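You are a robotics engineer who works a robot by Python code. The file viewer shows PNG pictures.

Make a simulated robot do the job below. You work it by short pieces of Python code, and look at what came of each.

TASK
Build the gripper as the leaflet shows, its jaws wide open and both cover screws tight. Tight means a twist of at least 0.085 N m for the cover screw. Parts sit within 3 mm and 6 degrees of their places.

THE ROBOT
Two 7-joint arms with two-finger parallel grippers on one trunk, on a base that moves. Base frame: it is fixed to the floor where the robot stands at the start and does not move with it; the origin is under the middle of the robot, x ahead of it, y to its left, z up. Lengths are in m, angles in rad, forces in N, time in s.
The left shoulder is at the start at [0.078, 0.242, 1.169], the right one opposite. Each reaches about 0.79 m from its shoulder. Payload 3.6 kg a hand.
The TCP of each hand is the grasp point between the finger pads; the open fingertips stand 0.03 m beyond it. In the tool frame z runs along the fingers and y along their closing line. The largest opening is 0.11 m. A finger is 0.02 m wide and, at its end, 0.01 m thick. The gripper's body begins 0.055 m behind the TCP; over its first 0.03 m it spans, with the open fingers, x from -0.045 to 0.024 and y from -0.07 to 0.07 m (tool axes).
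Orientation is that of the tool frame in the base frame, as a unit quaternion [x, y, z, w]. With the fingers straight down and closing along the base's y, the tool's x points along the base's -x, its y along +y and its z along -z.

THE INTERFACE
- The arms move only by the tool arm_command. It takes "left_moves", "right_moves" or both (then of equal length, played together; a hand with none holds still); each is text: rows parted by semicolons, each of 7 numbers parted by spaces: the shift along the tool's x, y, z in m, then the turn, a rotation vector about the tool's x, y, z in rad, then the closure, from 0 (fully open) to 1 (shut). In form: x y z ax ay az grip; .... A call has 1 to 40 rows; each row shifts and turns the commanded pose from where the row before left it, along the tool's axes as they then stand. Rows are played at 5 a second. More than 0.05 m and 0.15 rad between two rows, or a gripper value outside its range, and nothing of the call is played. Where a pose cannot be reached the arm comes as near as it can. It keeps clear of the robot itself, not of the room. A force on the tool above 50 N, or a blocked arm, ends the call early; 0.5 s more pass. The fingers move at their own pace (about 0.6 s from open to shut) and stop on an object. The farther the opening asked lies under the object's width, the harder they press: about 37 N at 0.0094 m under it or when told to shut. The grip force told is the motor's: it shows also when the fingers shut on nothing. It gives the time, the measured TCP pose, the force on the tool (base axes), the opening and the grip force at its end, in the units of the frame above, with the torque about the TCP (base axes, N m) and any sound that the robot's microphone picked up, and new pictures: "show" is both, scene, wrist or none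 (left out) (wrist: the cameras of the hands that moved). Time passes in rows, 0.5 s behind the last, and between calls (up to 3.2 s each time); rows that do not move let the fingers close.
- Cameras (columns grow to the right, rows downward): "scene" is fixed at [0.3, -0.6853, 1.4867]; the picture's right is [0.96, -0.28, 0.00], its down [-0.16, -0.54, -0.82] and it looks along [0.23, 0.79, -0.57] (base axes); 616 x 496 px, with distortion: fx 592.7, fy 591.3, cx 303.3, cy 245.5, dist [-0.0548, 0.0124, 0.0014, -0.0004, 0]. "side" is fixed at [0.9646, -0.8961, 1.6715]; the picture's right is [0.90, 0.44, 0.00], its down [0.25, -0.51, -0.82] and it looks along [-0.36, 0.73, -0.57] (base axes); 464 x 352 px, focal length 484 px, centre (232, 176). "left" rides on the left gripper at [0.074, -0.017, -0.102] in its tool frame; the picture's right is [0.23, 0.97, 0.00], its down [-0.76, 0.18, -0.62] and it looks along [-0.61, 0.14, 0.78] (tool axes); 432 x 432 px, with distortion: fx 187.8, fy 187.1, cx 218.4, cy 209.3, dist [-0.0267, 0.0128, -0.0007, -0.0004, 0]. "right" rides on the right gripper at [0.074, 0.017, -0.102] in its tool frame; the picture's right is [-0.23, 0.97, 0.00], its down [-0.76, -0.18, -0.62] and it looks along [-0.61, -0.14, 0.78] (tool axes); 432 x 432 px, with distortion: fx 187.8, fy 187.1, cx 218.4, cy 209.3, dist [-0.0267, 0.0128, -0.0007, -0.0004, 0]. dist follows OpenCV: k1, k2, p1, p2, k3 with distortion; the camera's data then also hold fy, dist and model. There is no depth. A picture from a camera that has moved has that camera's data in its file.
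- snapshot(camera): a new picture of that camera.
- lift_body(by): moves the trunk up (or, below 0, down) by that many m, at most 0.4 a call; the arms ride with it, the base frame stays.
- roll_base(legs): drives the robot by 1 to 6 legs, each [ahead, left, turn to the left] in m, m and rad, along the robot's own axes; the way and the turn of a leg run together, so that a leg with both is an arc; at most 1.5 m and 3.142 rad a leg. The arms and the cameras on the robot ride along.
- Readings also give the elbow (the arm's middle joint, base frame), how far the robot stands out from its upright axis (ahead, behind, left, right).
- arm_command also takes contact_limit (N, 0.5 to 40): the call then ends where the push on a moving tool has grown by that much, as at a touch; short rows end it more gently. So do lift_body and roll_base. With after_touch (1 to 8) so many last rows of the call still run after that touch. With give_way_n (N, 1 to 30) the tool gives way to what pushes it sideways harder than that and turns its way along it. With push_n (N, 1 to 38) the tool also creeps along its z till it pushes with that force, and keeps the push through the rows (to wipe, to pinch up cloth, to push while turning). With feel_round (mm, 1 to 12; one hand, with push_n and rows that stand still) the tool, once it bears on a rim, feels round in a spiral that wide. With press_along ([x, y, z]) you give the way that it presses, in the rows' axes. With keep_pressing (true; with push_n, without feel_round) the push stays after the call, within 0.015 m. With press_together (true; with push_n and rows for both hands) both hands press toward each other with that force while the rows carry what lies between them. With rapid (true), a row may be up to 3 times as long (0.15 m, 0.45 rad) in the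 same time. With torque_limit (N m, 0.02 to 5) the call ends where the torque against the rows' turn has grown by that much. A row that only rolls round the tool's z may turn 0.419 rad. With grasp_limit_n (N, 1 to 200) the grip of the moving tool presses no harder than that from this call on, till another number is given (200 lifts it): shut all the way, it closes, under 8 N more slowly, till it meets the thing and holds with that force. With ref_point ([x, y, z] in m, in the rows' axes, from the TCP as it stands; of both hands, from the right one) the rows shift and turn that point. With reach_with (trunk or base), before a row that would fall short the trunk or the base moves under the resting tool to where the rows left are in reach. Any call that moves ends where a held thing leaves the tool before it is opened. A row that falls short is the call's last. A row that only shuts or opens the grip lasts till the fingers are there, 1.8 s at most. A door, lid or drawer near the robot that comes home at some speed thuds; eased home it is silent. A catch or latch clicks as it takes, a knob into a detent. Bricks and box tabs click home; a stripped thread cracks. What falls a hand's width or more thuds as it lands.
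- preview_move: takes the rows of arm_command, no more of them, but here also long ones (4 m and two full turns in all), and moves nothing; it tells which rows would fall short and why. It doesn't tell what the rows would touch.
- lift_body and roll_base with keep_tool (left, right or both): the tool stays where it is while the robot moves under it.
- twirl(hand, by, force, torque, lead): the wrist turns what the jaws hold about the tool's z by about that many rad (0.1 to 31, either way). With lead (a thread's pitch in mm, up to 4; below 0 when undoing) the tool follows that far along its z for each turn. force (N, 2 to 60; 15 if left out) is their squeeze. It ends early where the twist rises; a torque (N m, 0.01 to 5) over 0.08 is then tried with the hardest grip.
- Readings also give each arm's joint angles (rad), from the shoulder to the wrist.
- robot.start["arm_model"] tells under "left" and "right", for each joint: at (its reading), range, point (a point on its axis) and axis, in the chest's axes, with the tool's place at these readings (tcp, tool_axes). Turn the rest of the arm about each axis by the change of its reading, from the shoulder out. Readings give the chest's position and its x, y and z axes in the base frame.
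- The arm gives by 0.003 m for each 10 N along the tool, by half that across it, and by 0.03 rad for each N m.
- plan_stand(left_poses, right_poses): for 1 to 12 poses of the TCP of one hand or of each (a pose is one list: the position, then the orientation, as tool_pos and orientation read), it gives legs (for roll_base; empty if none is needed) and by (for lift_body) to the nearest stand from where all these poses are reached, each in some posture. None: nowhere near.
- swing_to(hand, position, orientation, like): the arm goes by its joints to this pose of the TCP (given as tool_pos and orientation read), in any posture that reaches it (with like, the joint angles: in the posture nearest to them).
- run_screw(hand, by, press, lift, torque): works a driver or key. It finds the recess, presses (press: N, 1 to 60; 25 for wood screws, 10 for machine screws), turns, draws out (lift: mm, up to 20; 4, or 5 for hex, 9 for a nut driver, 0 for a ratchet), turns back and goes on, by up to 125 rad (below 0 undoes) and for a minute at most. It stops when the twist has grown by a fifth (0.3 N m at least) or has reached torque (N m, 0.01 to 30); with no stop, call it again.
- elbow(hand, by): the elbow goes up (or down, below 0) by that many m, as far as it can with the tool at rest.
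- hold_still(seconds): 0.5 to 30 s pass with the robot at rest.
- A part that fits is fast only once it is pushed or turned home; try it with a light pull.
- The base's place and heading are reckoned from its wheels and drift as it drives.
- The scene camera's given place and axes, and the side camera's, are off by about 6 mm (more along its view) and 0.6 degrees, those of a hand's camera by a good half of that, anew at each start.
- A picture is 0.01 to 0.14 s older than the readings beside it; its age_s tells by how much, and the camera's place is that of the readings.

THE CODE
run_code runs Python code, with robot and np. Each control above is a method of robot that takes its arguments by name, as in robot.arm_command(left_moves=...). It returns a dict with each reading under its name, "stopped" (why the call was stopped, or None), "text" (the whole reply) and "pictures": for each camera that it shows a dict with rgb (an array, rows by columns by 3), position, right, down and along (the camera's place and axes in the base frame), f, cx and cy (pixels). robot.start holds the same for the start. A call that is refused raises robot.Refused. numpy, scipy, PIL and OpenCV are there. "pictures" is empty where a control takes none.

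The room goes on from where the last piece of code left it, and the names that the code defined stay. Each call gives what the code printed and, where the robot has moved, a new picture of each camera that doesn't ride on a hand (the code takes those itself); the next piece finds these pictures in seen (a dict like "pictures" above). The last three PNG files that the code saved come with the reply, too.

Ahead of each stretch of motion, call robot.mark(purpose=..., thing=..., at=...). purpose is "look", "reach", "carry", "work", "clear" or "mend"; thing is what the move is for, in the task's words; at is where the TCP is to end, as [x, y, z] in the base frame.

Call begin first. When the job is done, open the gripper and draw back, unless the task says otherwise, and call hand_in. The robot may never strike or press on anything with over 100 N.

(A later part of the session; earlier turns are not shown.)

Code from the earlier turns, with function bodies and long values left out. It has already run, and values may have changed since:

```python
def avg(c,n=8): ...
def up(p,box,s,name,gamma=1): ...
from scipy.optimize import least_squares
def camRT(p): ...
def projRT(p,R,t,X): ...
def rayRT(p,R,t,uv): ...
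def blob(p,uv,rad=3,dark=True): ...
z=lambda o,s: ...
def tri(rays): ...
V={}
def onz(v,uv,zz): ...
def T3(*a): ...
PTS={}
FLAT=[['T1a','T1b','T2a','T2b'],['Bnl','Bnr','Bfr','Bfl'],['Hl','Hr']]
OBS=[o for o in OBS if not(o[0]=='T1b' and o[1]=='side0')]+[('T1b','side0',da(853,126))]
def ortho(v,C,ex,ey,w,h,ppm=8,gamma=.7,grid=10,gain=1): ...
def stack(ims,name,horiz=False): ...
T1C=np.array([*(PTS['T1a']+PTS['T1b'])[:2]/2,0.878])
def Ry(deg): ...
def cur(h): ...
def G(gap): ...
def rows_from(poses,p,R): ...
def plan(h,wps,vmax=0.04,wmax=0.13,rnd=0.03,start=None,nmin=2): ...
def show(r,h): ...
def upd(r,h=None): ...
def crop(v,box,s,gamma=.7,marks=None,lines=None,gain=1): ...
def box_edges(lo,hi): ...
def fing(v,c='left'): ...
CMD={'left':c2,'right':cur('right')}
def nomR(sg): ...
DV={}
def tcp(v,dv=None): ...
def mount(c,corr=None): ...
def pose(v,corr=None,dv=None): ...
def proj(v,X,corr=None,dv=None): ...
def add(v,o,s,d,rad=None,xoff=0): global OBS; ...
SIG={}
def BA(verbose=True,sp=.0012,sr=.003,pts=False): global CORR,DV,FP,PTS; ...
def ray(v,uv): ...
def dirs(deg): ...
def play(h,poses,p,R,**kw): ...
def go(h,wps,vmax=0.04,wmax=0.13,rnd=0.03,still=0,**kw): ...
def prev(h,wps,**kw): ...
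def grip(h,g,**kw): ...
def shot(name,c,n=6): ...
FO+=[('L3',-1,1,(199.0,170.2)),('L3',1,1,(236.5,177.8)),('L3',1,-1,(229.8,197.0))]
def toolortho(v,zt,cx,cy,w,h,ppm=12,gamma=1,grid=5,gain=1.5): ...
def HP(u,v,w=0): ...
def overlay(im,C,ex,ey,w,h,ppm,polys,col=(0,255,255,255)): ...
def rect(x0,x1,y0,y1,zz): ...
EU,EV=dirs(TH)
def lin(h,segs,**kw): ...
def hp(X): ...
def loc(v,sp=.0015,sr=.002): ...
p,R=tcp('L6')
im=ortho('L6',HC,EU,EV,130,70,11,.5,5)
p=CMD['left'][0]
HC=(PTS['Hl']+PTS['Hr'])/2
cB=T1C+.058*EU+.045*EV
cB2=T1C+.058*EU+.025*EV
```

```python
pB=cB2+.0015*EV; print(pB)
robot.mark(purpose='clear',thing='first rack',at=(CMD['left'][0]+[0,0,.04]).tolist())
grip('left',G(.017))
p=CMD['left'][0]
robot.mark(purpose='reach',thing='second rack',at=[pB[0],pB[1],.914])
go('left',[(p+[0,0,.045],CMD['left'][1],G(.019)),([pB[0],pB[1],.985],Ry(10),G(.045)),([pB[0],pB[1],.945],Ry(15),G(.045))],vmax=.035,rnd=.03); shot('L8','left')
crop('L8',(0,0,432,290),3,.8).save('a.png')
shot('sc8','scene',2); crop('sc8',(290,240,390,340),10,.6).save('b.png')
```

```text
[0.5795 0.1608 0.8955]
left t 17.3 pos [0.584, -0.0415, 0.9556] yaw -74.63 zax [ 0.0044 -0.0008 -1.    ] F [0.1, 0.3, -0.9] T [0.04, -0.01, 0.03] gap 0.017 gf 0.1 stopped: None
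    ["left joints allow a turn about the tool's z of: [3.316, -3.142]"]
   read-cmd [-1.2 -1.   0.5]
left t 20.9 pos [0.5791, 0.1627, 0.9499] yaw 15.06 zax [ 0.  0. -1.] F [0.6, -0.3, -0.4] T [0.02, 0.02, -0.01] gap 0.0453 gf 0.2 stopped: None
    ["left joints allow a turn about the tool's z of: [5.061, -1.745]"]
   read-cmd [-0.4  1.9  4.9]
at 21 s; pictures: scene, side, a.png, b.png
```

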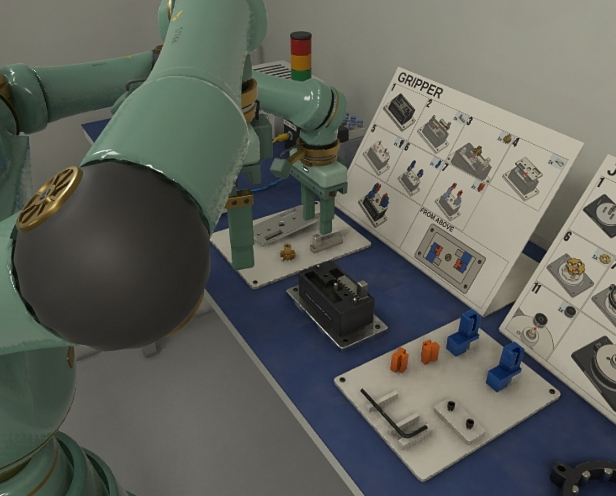

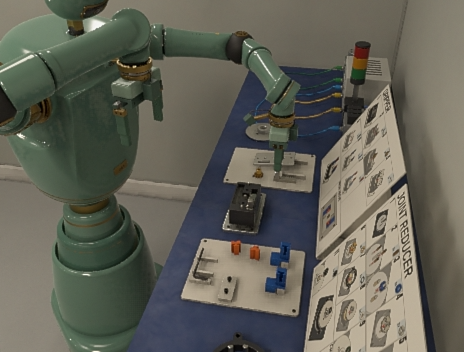

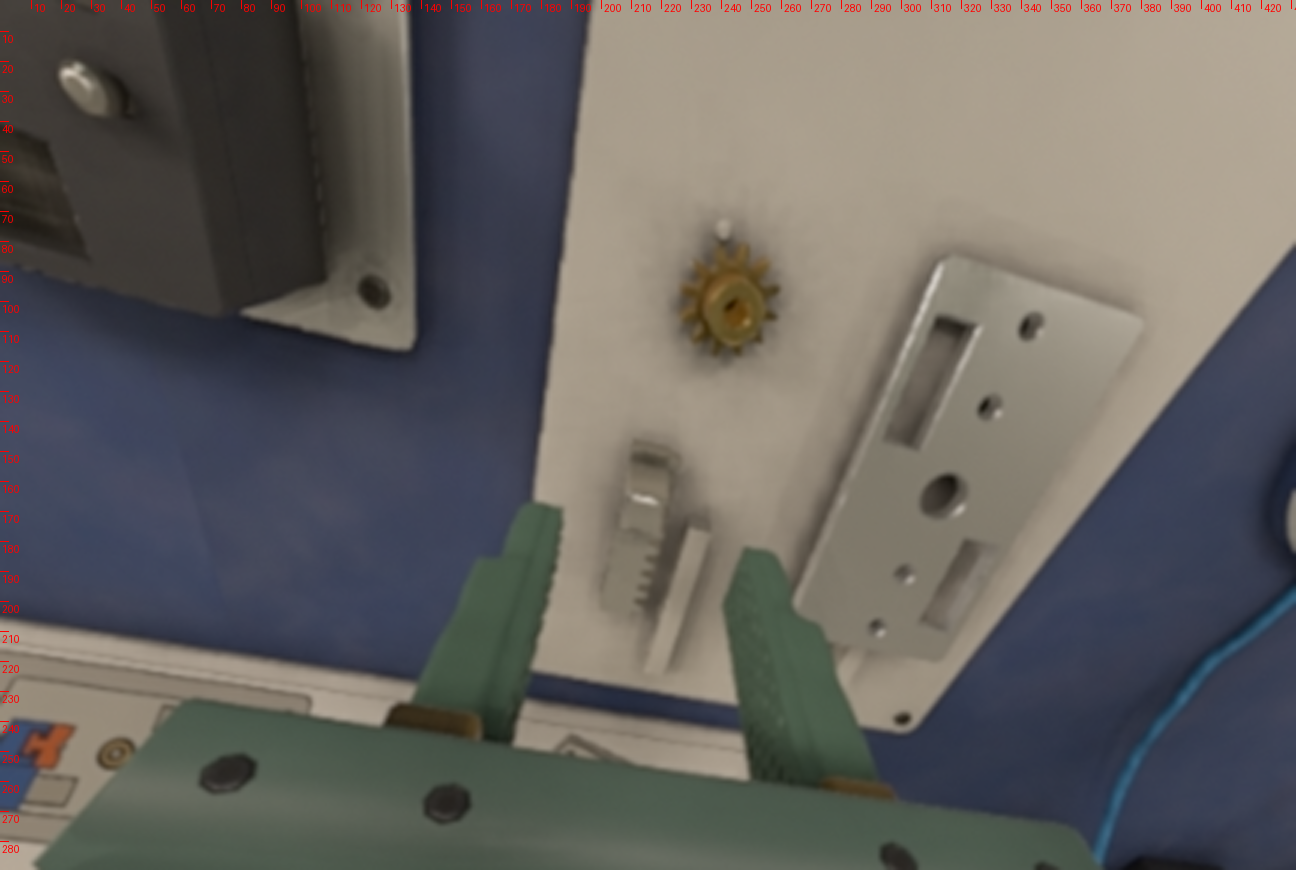

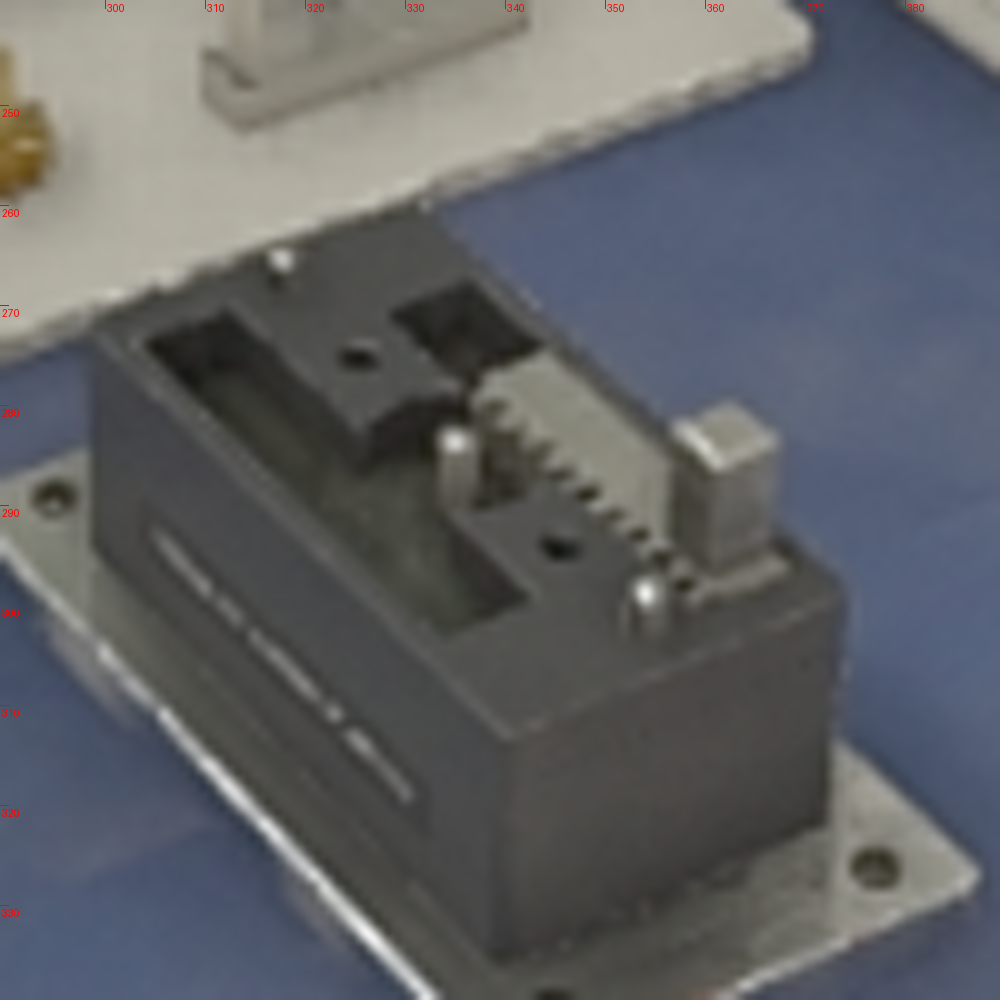

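```python
shot('L8b','left'); print(camRT(V['L8'])[1],camRT(V['L8b'])[1], blob(V['L8'],(124,96.5),6),blob(V['L8b'],(124,96.5),6))
crop('L8b',(190,60,390,250),7,.9).save('a.png')
```

```text
[0.5134 0.1254 1.0499] [0.5134 0.1254 1.0499] [123.8578  96.791 ] [123.8587  96.7827]
at 21 s; pictures: a.png
```

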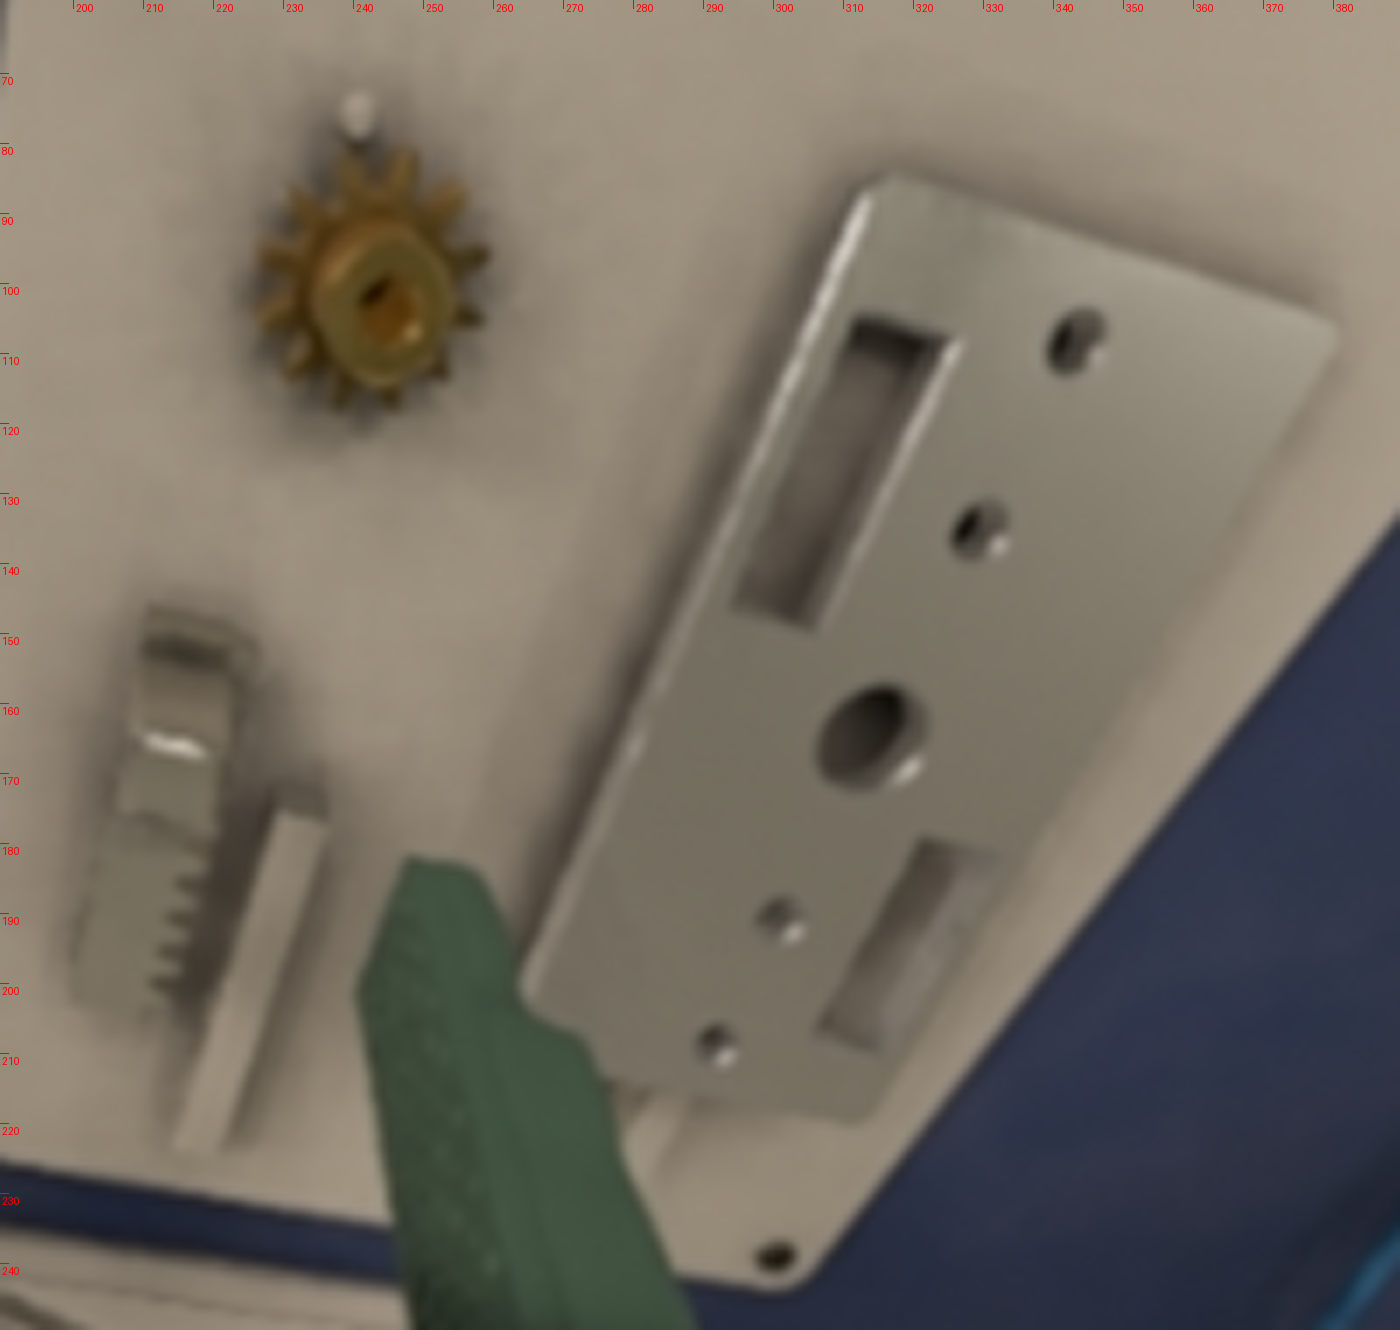

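```python
add('L8',(190,60),7,{'C1':(1079,342),'C2':(982,530),'C3':(873,738),'C4':(781,920),'C5':(717,1045),'T1b':(775,1257),'Pin':(388,308),'S1d':(850,312),'S1a':(966,339),'S1b':(816,635),'S1c':(727,607),'S2d':(922,833),'S2c':(812,1032)})
add('L8',(0,0),3,{'Bfl':(373,292),'K2':(91,261)})
FO+=[('L8',1,1,(247.6,181.5)),('L8',1,-1,(240.3,200.6))]
SIG['L8']=1.7
BA(pts=True)
HC=(PTS['Hl']+PTS['Hr'])/2
zt=PTS['T1a'][2]
cB[2]=zt+.008; cB2[2]=zt+.029
stack([ortho('L8',cB,EU,EV,50,80,11,1,5,1.5),ortho('L8',cB2,EU,EV,50,80,11,1,5,1.5)],'a.png',True)
pp=PTS['Pin'].copy(); 
stack([ortho(v,[pp[0],pp[1],zt+.008],EU,EV,44,44,11,.8,5,1.3) for v in['L8','L3','L1']],'b.png',True)
```

```text
scene [ 3.7 -1.   3.7 -2.4  0.9  8.1] [2.9 2.7 3.3 2.4 2.8 2.9]
side [-1.3  2.6 -0.9 -3.5 -3.7  9.1] [3.7 4.1 4.9 3.  2.8 3.5]
left [ 2.1  1.   3.3 -2.3  0.6 -5.4] [0.6 0.4 1.  2.5 2.4 2.4]
right [-4.   1.8  1.3  2.4  0.6  0.8] [2.5 1.9 1.9 3.6 4.2 3.3]
FP [0.0094 0.0297 0.001 ]
L1 fit [-1.3  1.4  0.1  0.4  1.2  2.6] read [-0.1  0.3  0.1] [0.8 1.8 3.5] cam [-2.   0.3 -1.3] [1.2 0.6 4. ]
L2 fit [ 0.3 -0.1 -0.9  0.7 -0.2 -2.2] read [ 1.8 -0.8  1. ] [ 2.4  0.6 -0.8] cam [ 1.3 -2.9  0.6] [ 2.7  2.2 -3.4]
L3 fit [ 0.3 -0.1  0.3 -0.1 -0.3 -0. ] read [-0.1 -0.3  2. ] [ 0.  -0.  -0.1] cam [-0.1 -1.6 -0.6] [-0.8 -4.1 -0.5]
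L4 fit [ 0.1 -0.5  0.8  0.1 -0.4 -0.7] read [ 0.  -0.8  1.5] [-0.3  2.8 -1.6] cam [ 0.2 -1.7  1.5] [-3.2  1.9 -1.8]
L5 fit [-0.5 -1.8  0.3 -3.2 -1.5 -0.1] read [-1.8 -2.7  1.8] [-2.4 -3.2 -0.4] cam [ 0.1 -3.6  1. ] [-3.6 -4.2 -0.4]
L6 fit [ 0.5 -0.8 -0.5 -0.3 -0.3  0.2] read [ 0.6 -1.1  1.7] [-2.8 -0.4  1.2] cam [ 0.1 -1.8  1.6] [-3.8 -1.1  0.3]
L7 fit [-0.1  0.5 -1.  -0.1 -0.1  0.6] read [-0.4 -0.4  1. ] [-0.8 -4.4 -0.4] cam [-1.2 -1.1  0.8] [-4.3 -4.6 -0.4]
L8 fit [-0.3  2.2  2.1  0.5  0.5 -0.2] read [-0.4  1.9  4.9] [0.  0.  1.1] cam [1.  0.3 3. ] [ 1.8 -0.1 -0.6]
left0 fit [-0.2  0.2  0.5  0.2  0.8  0.3] read [0. 0. 0.] [0. 0. 0.] cam [ 0.4 -2.1 -0.9] [ 1.1 -0.7  1.6]
right0 fit [ 0.5  0.4 -0.3 -1.1  0.4 -0.5] read [0. 0. 0.] [0. 0. 0.] cam [ 0.5 -0.3 -1.7] [ 0.8 -3.6  0. ]
Bfl [0.5656 0.0714 0.8703] [0.6 0.7 1.4]
Bfr [ 0.6021 -0.0679  0.8703] [0.8 1.1 1.4]
Bnl [0.5082 0.056  0.8702] [0.6 0.8 1.4]
Bnr [ 0.5452 -0.0825  0.8702] [0.8 1.1 1.4]
C1 [0.4865 0.2342 0.873 ] [0.7 0.7 1.5]
C2 [0.5075 0.2395 0.8757] [0.7 0.7 1.5]
C3 [0.5346 0.2466 0.8789] [0.7 0.7 1.5]
C4 [0.5614 0.2533 0.883 ] [0.8 0.7 1.5]
C5 [0.5825 0.2589 0.886 ] [0.8 0.8 1.5]
Hl [0.5479 0.0209 0.9151] [0.6 0.8 1.3]
Hr [ 0.5622 -0.033   0.9151] [0.6 0.9 1.3]
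K1 [0.5549 0.0311 0.9151] [0.6 0.8 1.3]
K2 [0.5724 0.0363 0.9151] [0.6 0.8 1.3]
K3 [ 0.5379 -0.0478  0.9151] [0.6 1.  1.3]
K4 [ 0.5555 -0.0432  0.9151] [0.6 1.  1.3]
Pin [0.5218 0.1572 0.8889] [0.6 0.7 1.4]
S1a [0.4929 0.2216 0.8738] [0.7 0.7 1.5]
S1b [0.5277 0.2304 0.8766] [0.7 0.7 1.5]
S1c [0.5305 0.217  0.8778] [0.7 0.7 1.5]
S1d [0.4971 0.2083 0.872 ] [0.6 0.7 1.5]
S2a [0.5407 0.2761 0.8769] [1.3 0.9 2.3]
S2b [0.5726 0.2848 0.8854] [1.3 0.9 2. ]
S2c [0.575  0.2711 0.8866] [0.9 0.8 1.5]
S2d [0.5416 0.2625 0.8809] [0.8 0.8 1.5]
T1a [0.4494 0.1006 0.866 ] [0.6 0.7 1.4]
T1b [0.6282 0.3239 0.866 ] [1.  1.  1.4]
T2a [ 0.516  -0.1504  0.866 ] [0.8 1.2 1.4]
T2b [ 0.7827 -0.2565  0.866 ] [1.5 1.8 1.4]
rms 0.24535679131994184
   L1 S2b [ 1.161  -0.0552]
   L8 S2c [-0.0488  1.3729]
   left0 fing-1-1 [0.1097 0.8965]
   left0 fing11 [-0.1181  0.7951]
   L1 fing11 [ 0.6994 -0.1903]
   L3 fing-11 [0.0575 0.8825]
   L3 fing11 [0.0474 1.2299]
   L3 fing1-1 [0.2403 1.217 ]
at 21 s; pictures: a.png, b.png
```

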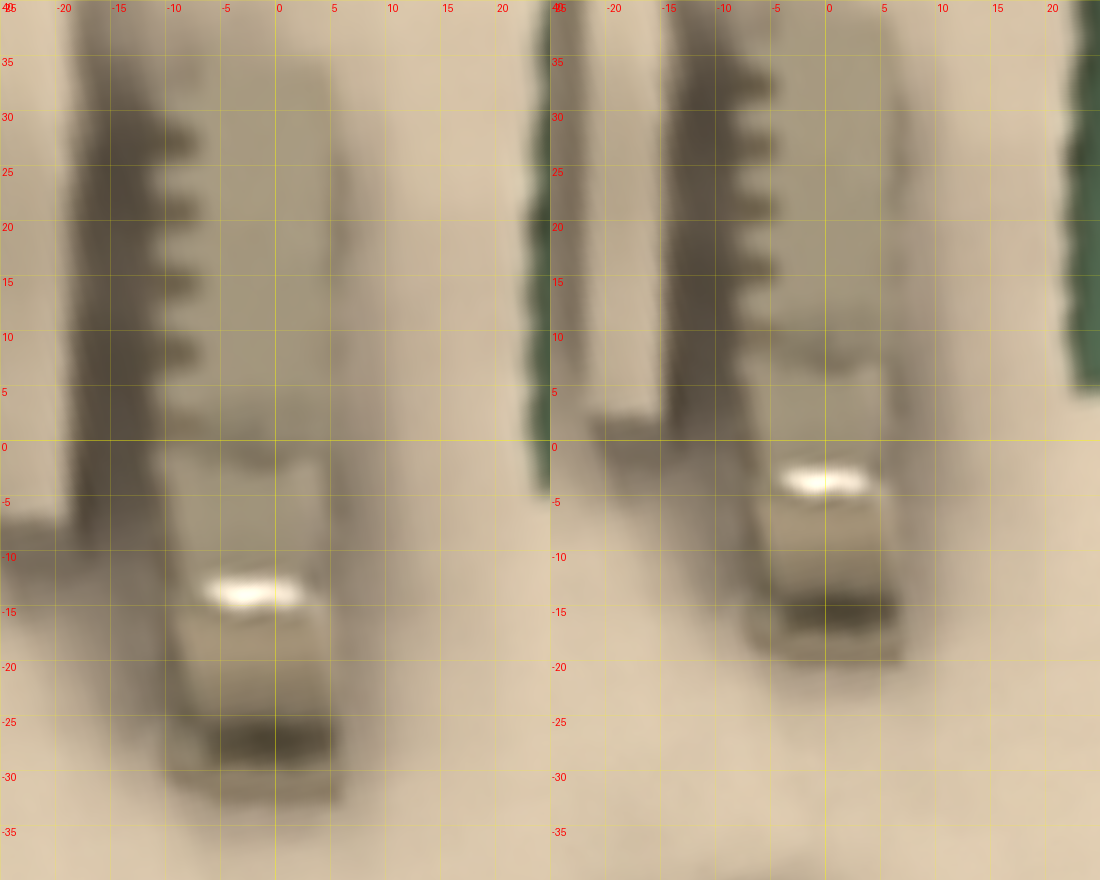

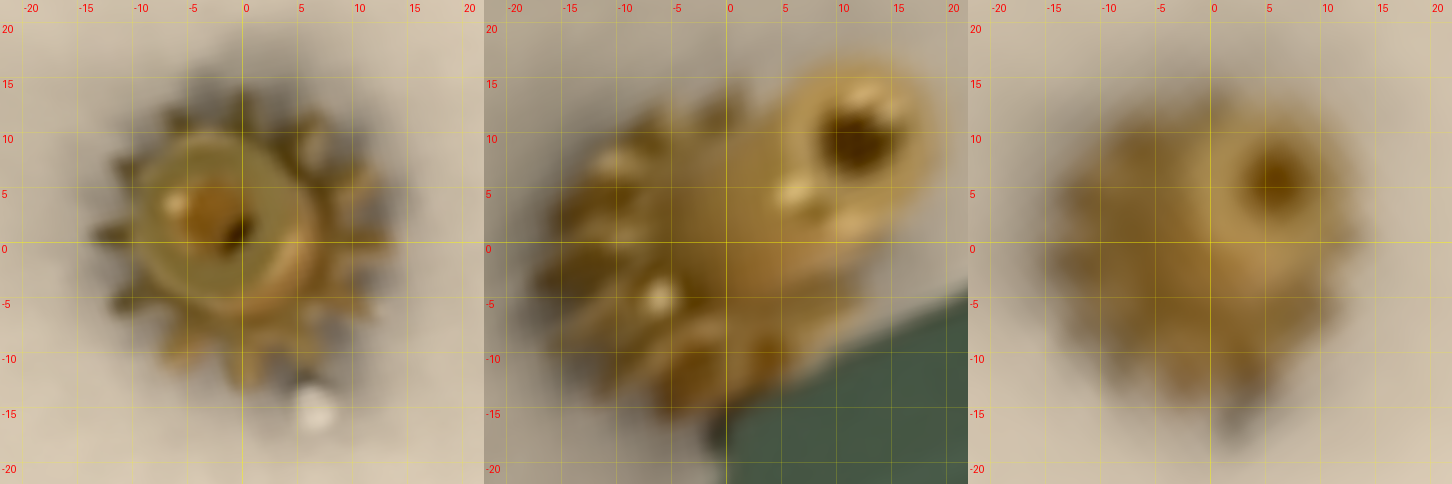

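```python
CMD['left']=(CMD['left'][0]+[0,.0013,.0015],CMD['left'][1])   # resync after the contact stops
gB=cB2-.0003*EU+.0013*EV; gB[2]=zt+.0475
go('left',[(gB,Ry(15.6),G(.026))],vmax=.015); shot('L9','left')
toolortho('L9',.0395,-.015,0,90,44).save('a.png')
crop('L9',(130,60,330,260),5,.8).save('b.png')
```

```text
left t 22.7 pos [0.5806, 0.1581, 0.9139] yaw 15.51 zax [ 0.004   0.0005 -1.    ] F [-0.3, 0.3, -0.8] T [0.03, 0.0, -0.03] gap 0.0257 gf 0.0 stopped: None
    ["left joints allow a turn about the tool's z of: [4.887, -1.396]"]
   read-cmd [ 1.4 -3.   0.4]
at 23 s; pictures: scene, side, a.png, b.png
```

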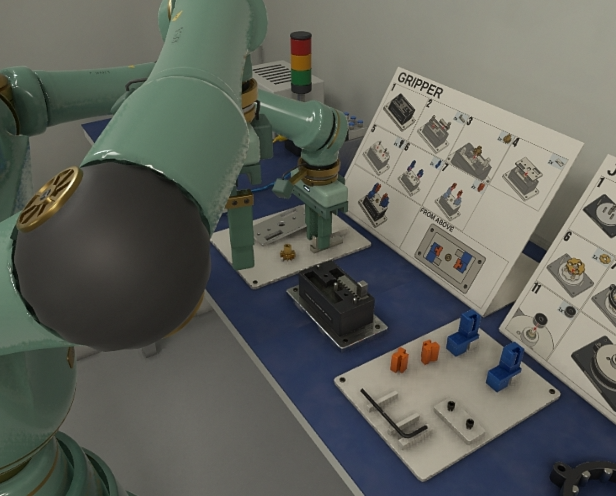

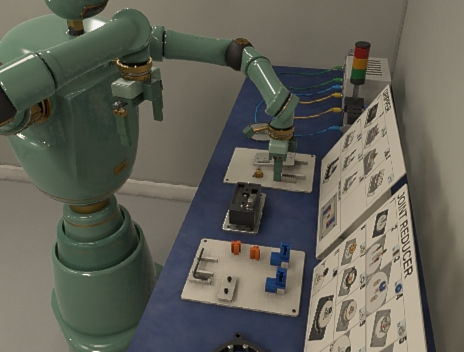

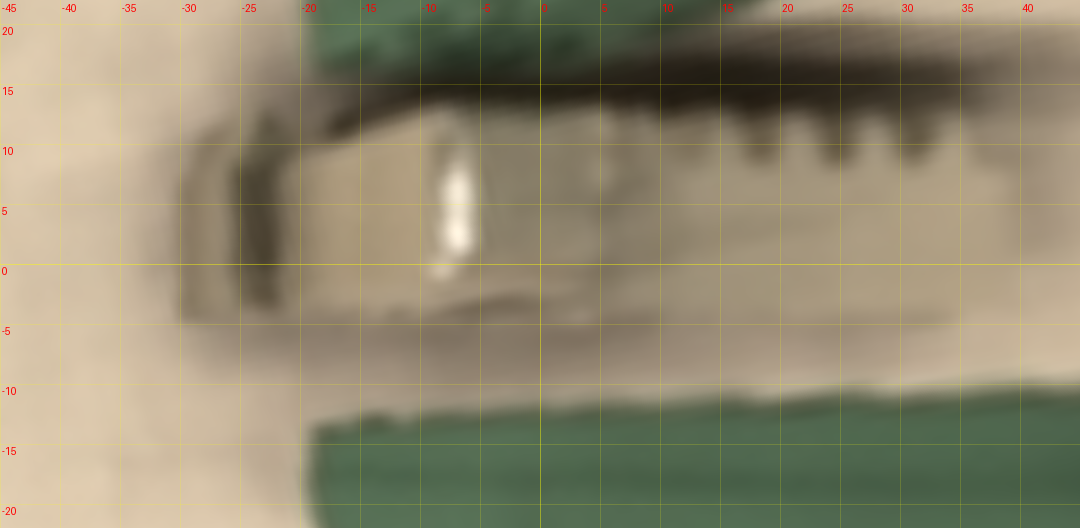

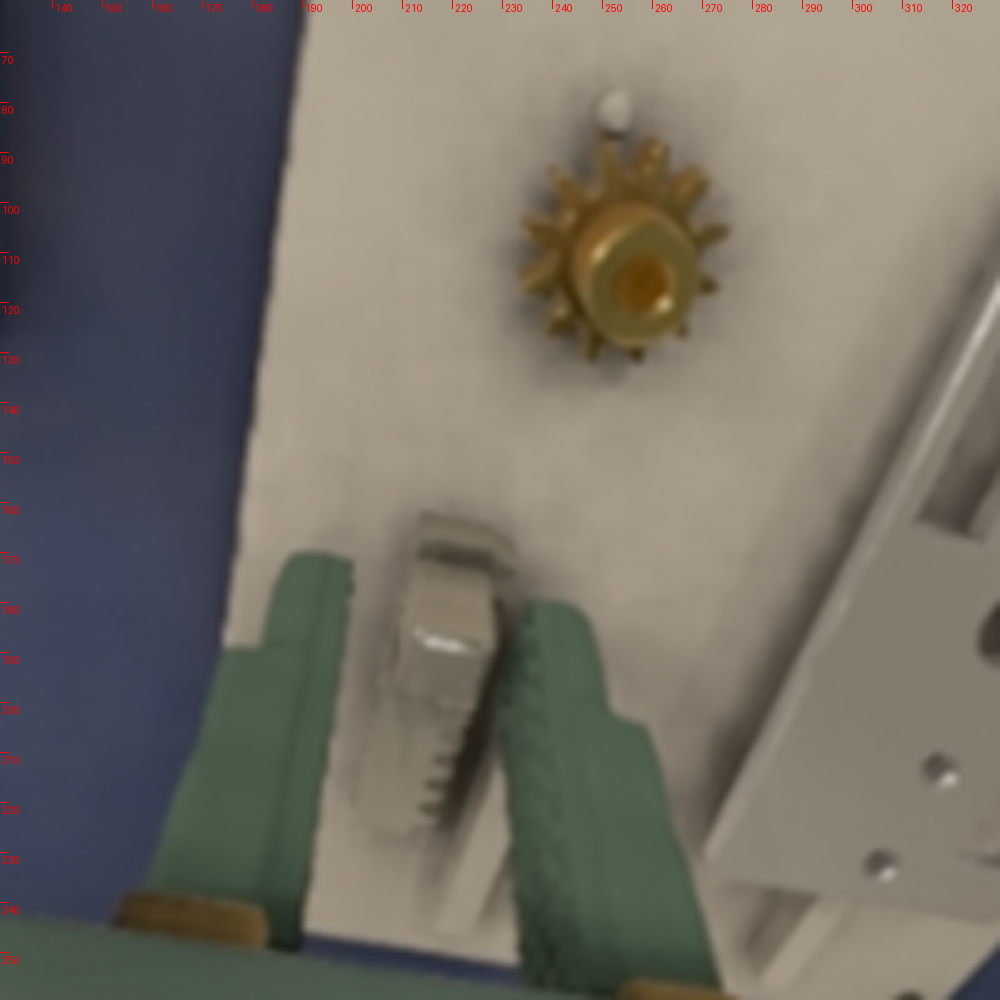

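```python
add('L9',(130,60),5,{'Pin':(646,285),'C4':(940,771),'C5':(882,865),'S1c':(914,519)})
loc('L9',.002)
p,R=CMD['left']
CMD['left']=(p+[0,-.0018,0],R)
p=CMD['left'][0]
lin('left',[(p+R.apply([0,.0017,0]),None,2,G(.018)),(p+R.apply([0,.0017,0]),None,1,1.0)],grasp_limit_n=28); shot('L10','left')
toolortho('L10',.0395,-.015,0,90,44).save('a.png')
crop('L10',(130,60,330,260),5,.8).save('b.png')
```

```text
L9 dv [ 0.77 -1.96 -0.79 -0.   -0.23  0.08] res [[0.0, -0.1], [0.1, -0.2], [0.1, 0.0], [-0.2, 1.6]] tcp(h) [-153.08   66.9    -2.43]
left t 23.8 pos [0.5782, 0.1606, 0.9143] yaw 15.51 zax [ 0.  0. -1.] F [0.1, 0.2, 0.5] T [-0.03, -0.02, 0.02] gap 0.0112 gf 23.0 stopped: None
    ["left joints allow a turn about the tool's z of: [4.887, -1.396]"]
   read-cmd [-0.6 -0.3  0.8]
at 24 s; pictures: scene, side, a.png, b.png
```

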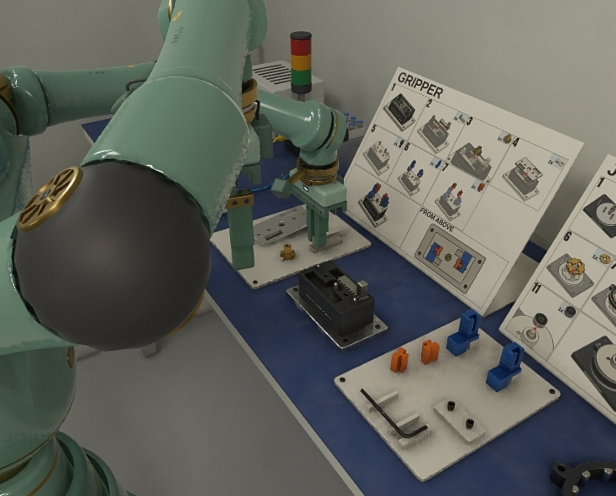

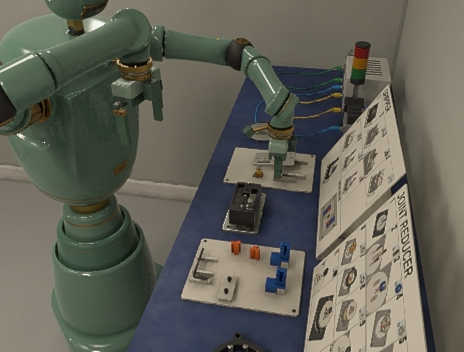

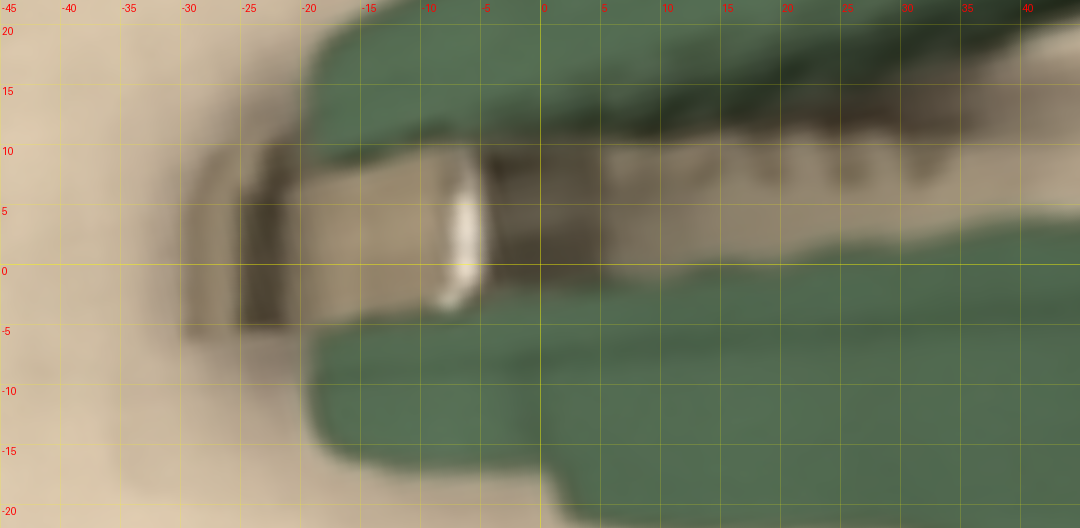

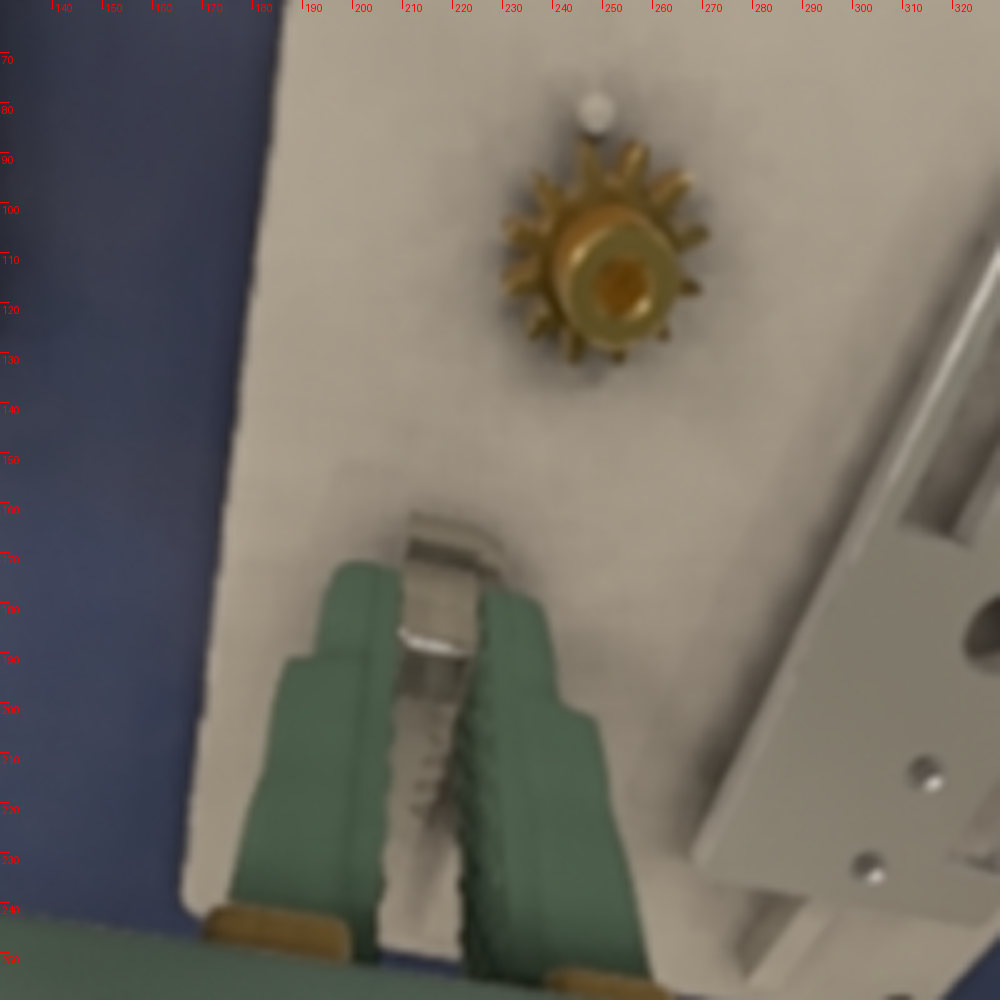

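```python
robot.mark(purpose='carry',thing='second rack',at=HP(-40,-21,39).tolist())
p,R=CMD['left']
go('left',[(p+[0,0,.07],R,1),(HP(-37.5,-21,74),Ry(-70),1),(HP(-37.5,-21,53),Ry(-75),1)],vmax=.03,rnd=.03,still=2); shot('L11','left')
crop('L11',(130,100,350,280),6,.55).save('a.png')
shot('sc11','scene',2); crop('sc11',(280,235,390,340),9,.6).save('b.png')
```

```text
left t 27.7 pos [0.5254, 0.0254, 0.9672] yaw -74.79 zax [ 0.0056  0.0007 -1.    ] F [-0.3, 0.2, -0.3] T [0.01, -0.02, -0.02] gap 0.0112 gf 23.4 stopped: None
    ["left joints allow a turn about the tool's z of: [3.84, -3.142]"]
   read-cmd [ 0.4  0.7 -0.9]
at 28 s; pictures: scene, side, a.png, b.png
```

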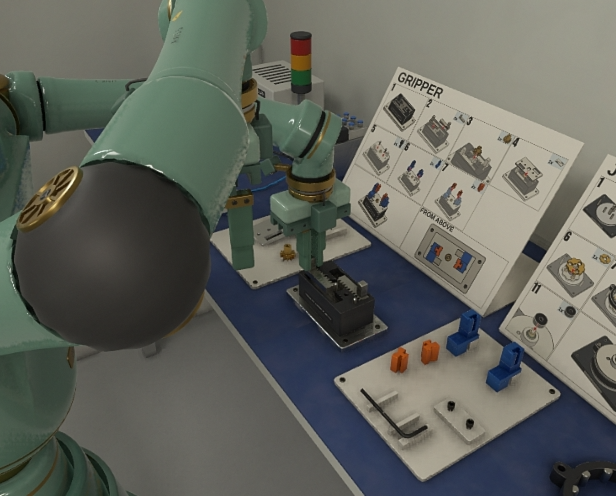

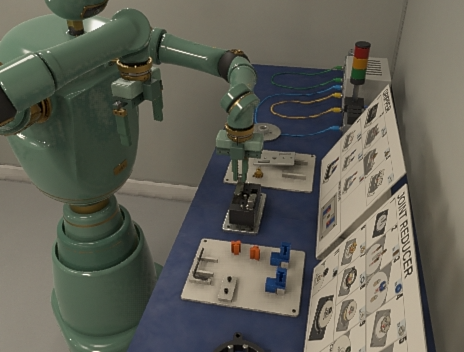

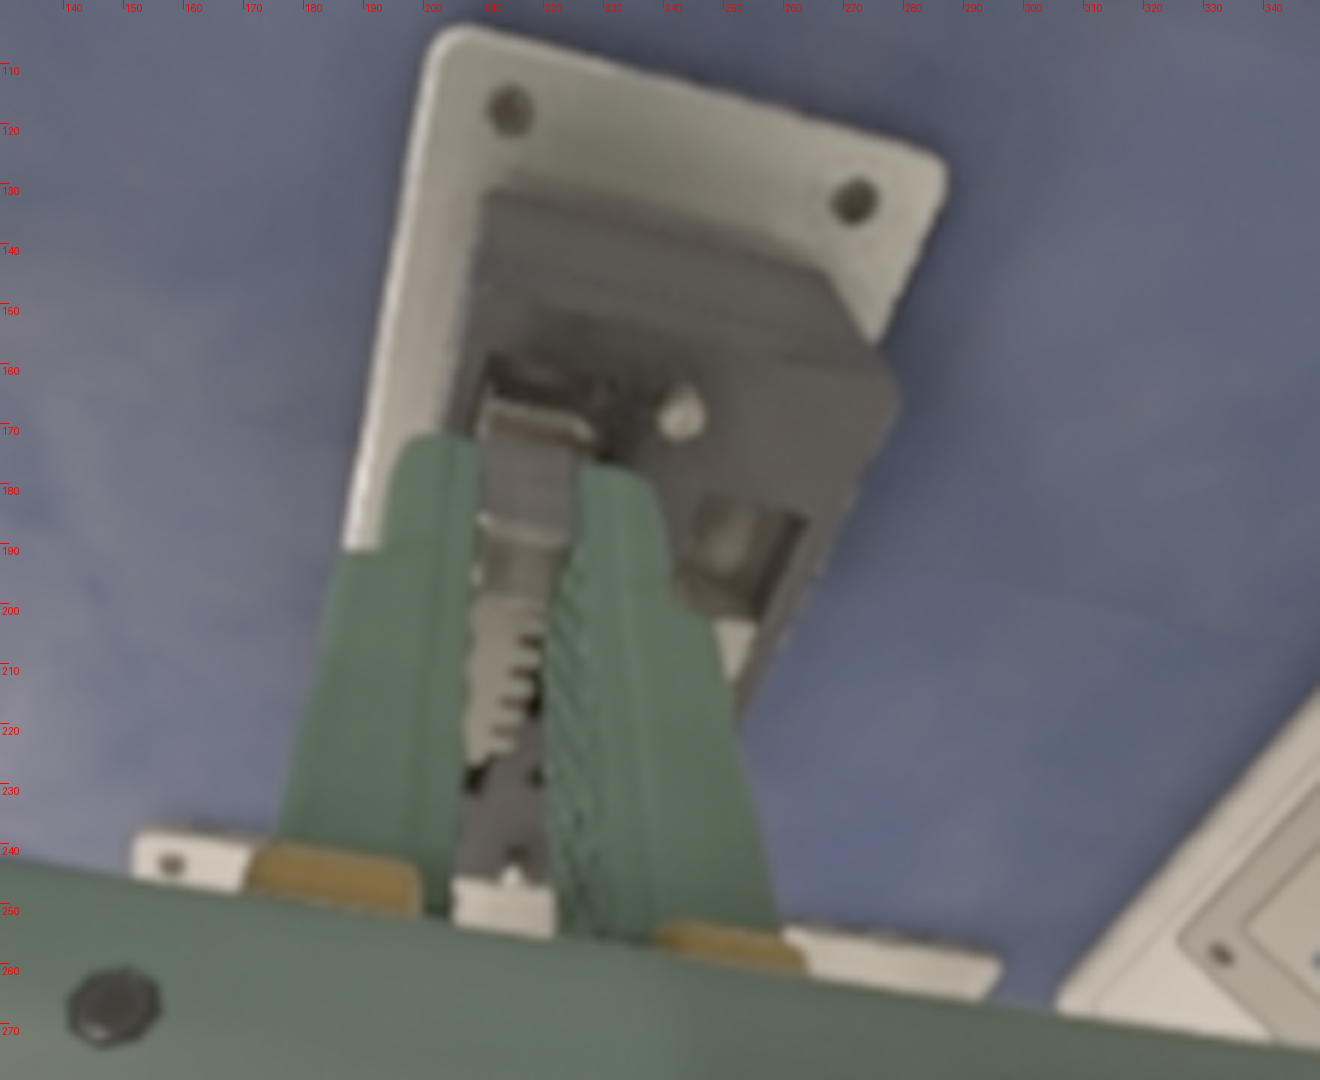

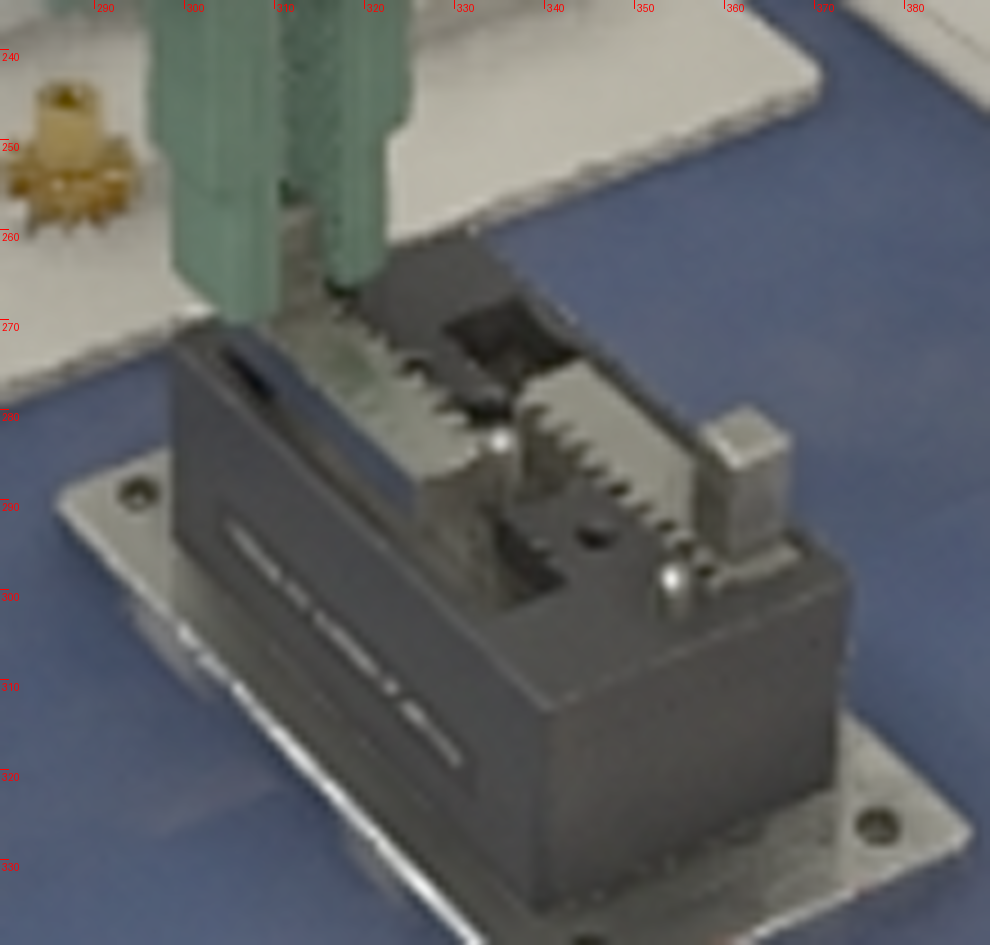

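```python
add('L11',(130,100),6,{'Bnl':(511,111),'Bfl':(854,201),'T2a':(171,864)},5)
add('L11',(130,100),6,{'K2':(811,516),'K4':(479,797)})
loc('L11')
p,R=tcp('L11')
def inhand(v,lo,hi,views):
    p,R=tcp(v); return [proj(views,p+R.apply(e/1000)) for e in box_edges(lo,hi)]
im=ortho('L11',HC,EU,EV,140,80,10,.5,5)
overlay(im,HC,EU,EV,140,80,10,[p+R.apply(rect(-54,10,-5.6,11,47.5))])
overlay(im,HC,EU,EV,140,80,10,[np.array([HP(*a) for a in rect(-50.2,36,-27.3,-9.3,0)*1000])],(255,0,0,255)).save('a.png')
toolortho('L11',.0395,-.015,0,90,44,gamma=.7,gain=1.2).save('b.png')
crop('sc11',(280,235,390,340),9,.6,lines=inhand('L11',[-54,-5.6,39.5],[10,11,47.5],'sc11')).save('c.png')
```

```text
far L11 T2a [-0.8973  4.9888]
L11 dv [ 0.96  1.49 -1.49  0.05  0.65  3.78] res [[-0.3, 0.0], [-0.1, -0.0], [0.0, -0.0], [0.1, 0.0], [0.4, -0.0]] tcp(h) [-38.69 -19.68  51.51]
at 28 s; pictures: a.png, b.png, c.png
```

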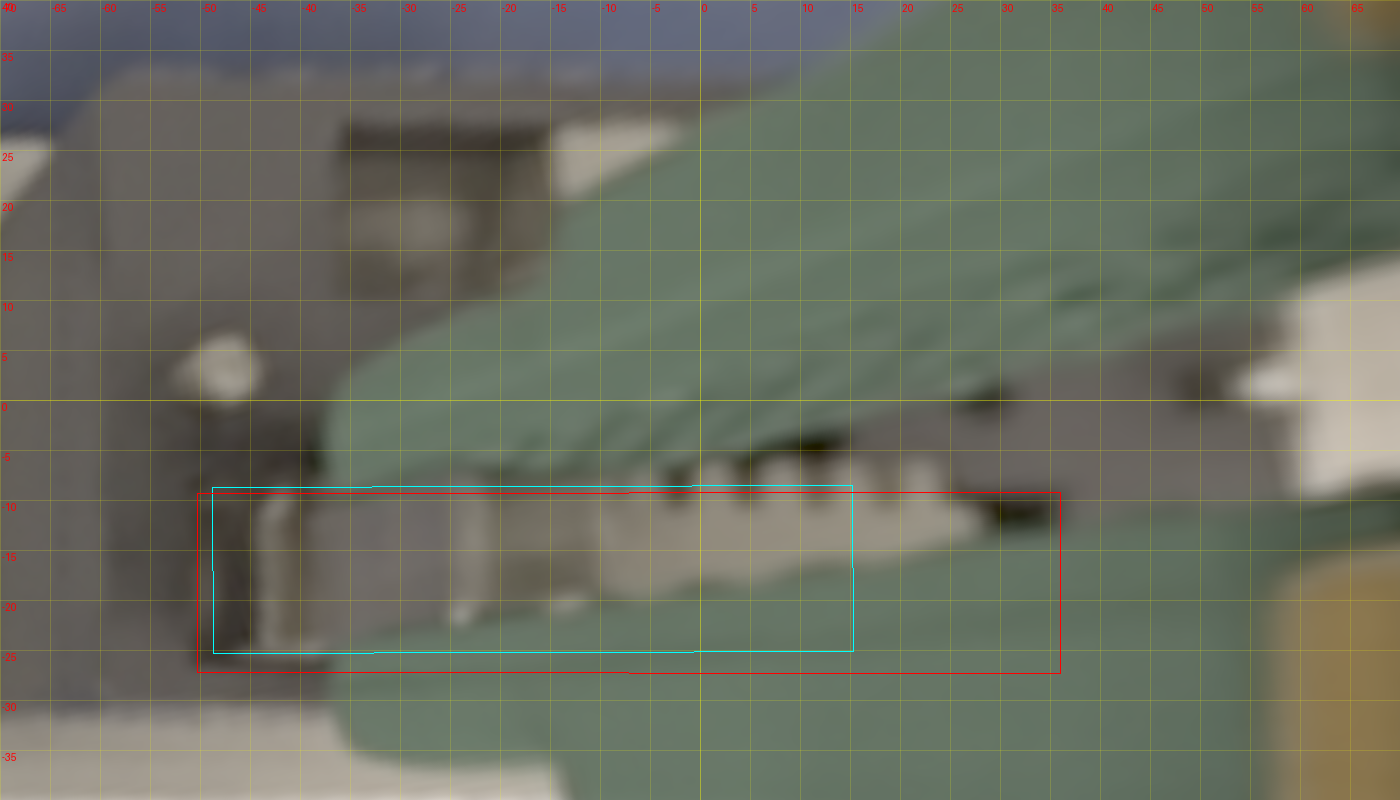

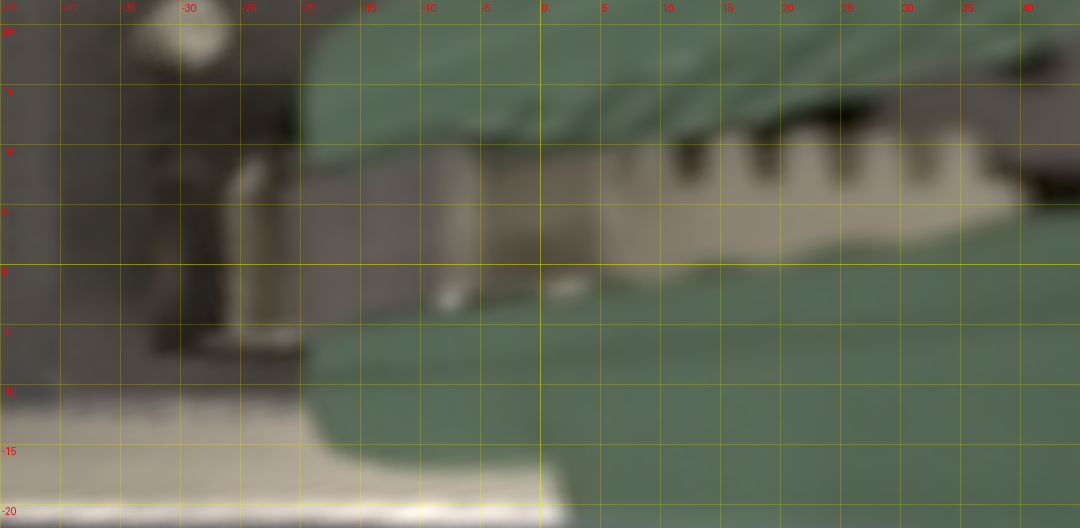

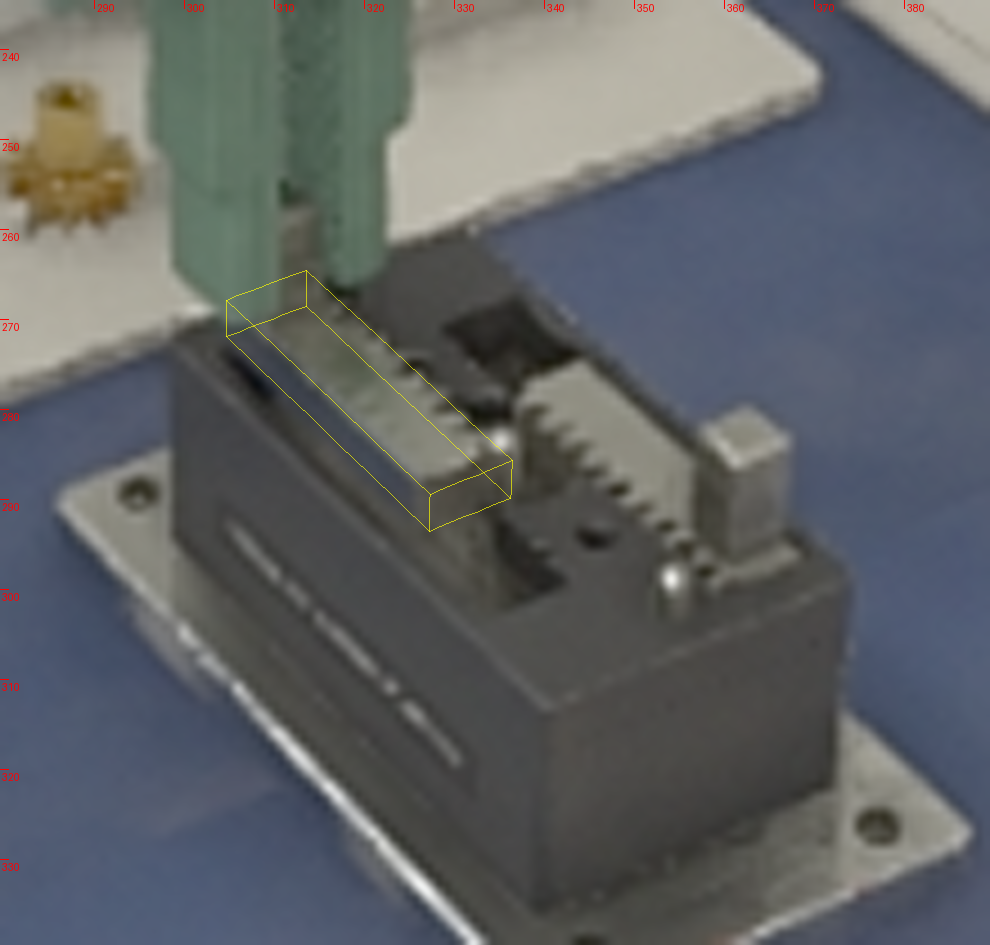

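```python
p,R=CMD['left']; q=p-.0011*EV+.0012*EU
r=lin('left',[(q-[0,0,.002],None,2),(q-[0,0,.016],None,13)],contact_limit=5)
print(hp(cur('left')[0]))
shot('L12','left'); crop('L12',(130,100,350,280),6,.5).save('a.png')
shot('sc12','scene',2); crop('sc12',(280,235,390,340),9,.6).save('b.png')
```

```text
left t 29.8 pos [0.5237, 0.0231, 0.9636] yaw -74.73 zax [ 0.0016 -0.0012 -1.    ] F [-0.4, 0.2, 0.0] T [0.0, -0.01, 0.0] gap 0.0112 gf 23.4 stopped: stopped in row 8 (left hand): the force on the tool changed by as much as was asked; the commanded pose now lies on the row's line, as far along as the tool got
    ["left joints allow a turn about the tool's z of: [3.84, -3.142]", "stopped in row 8 (left hand): the force on the tool changed by as much as was asked; the commanded pose now lies on the row's line, as far along as the tool got"]
   read-cmd [-0.6 -0.2 11.5]
[-36.2703 -22.6999  48.4803]
at 30 s; pictures: scene, side, a.png, b.png
```

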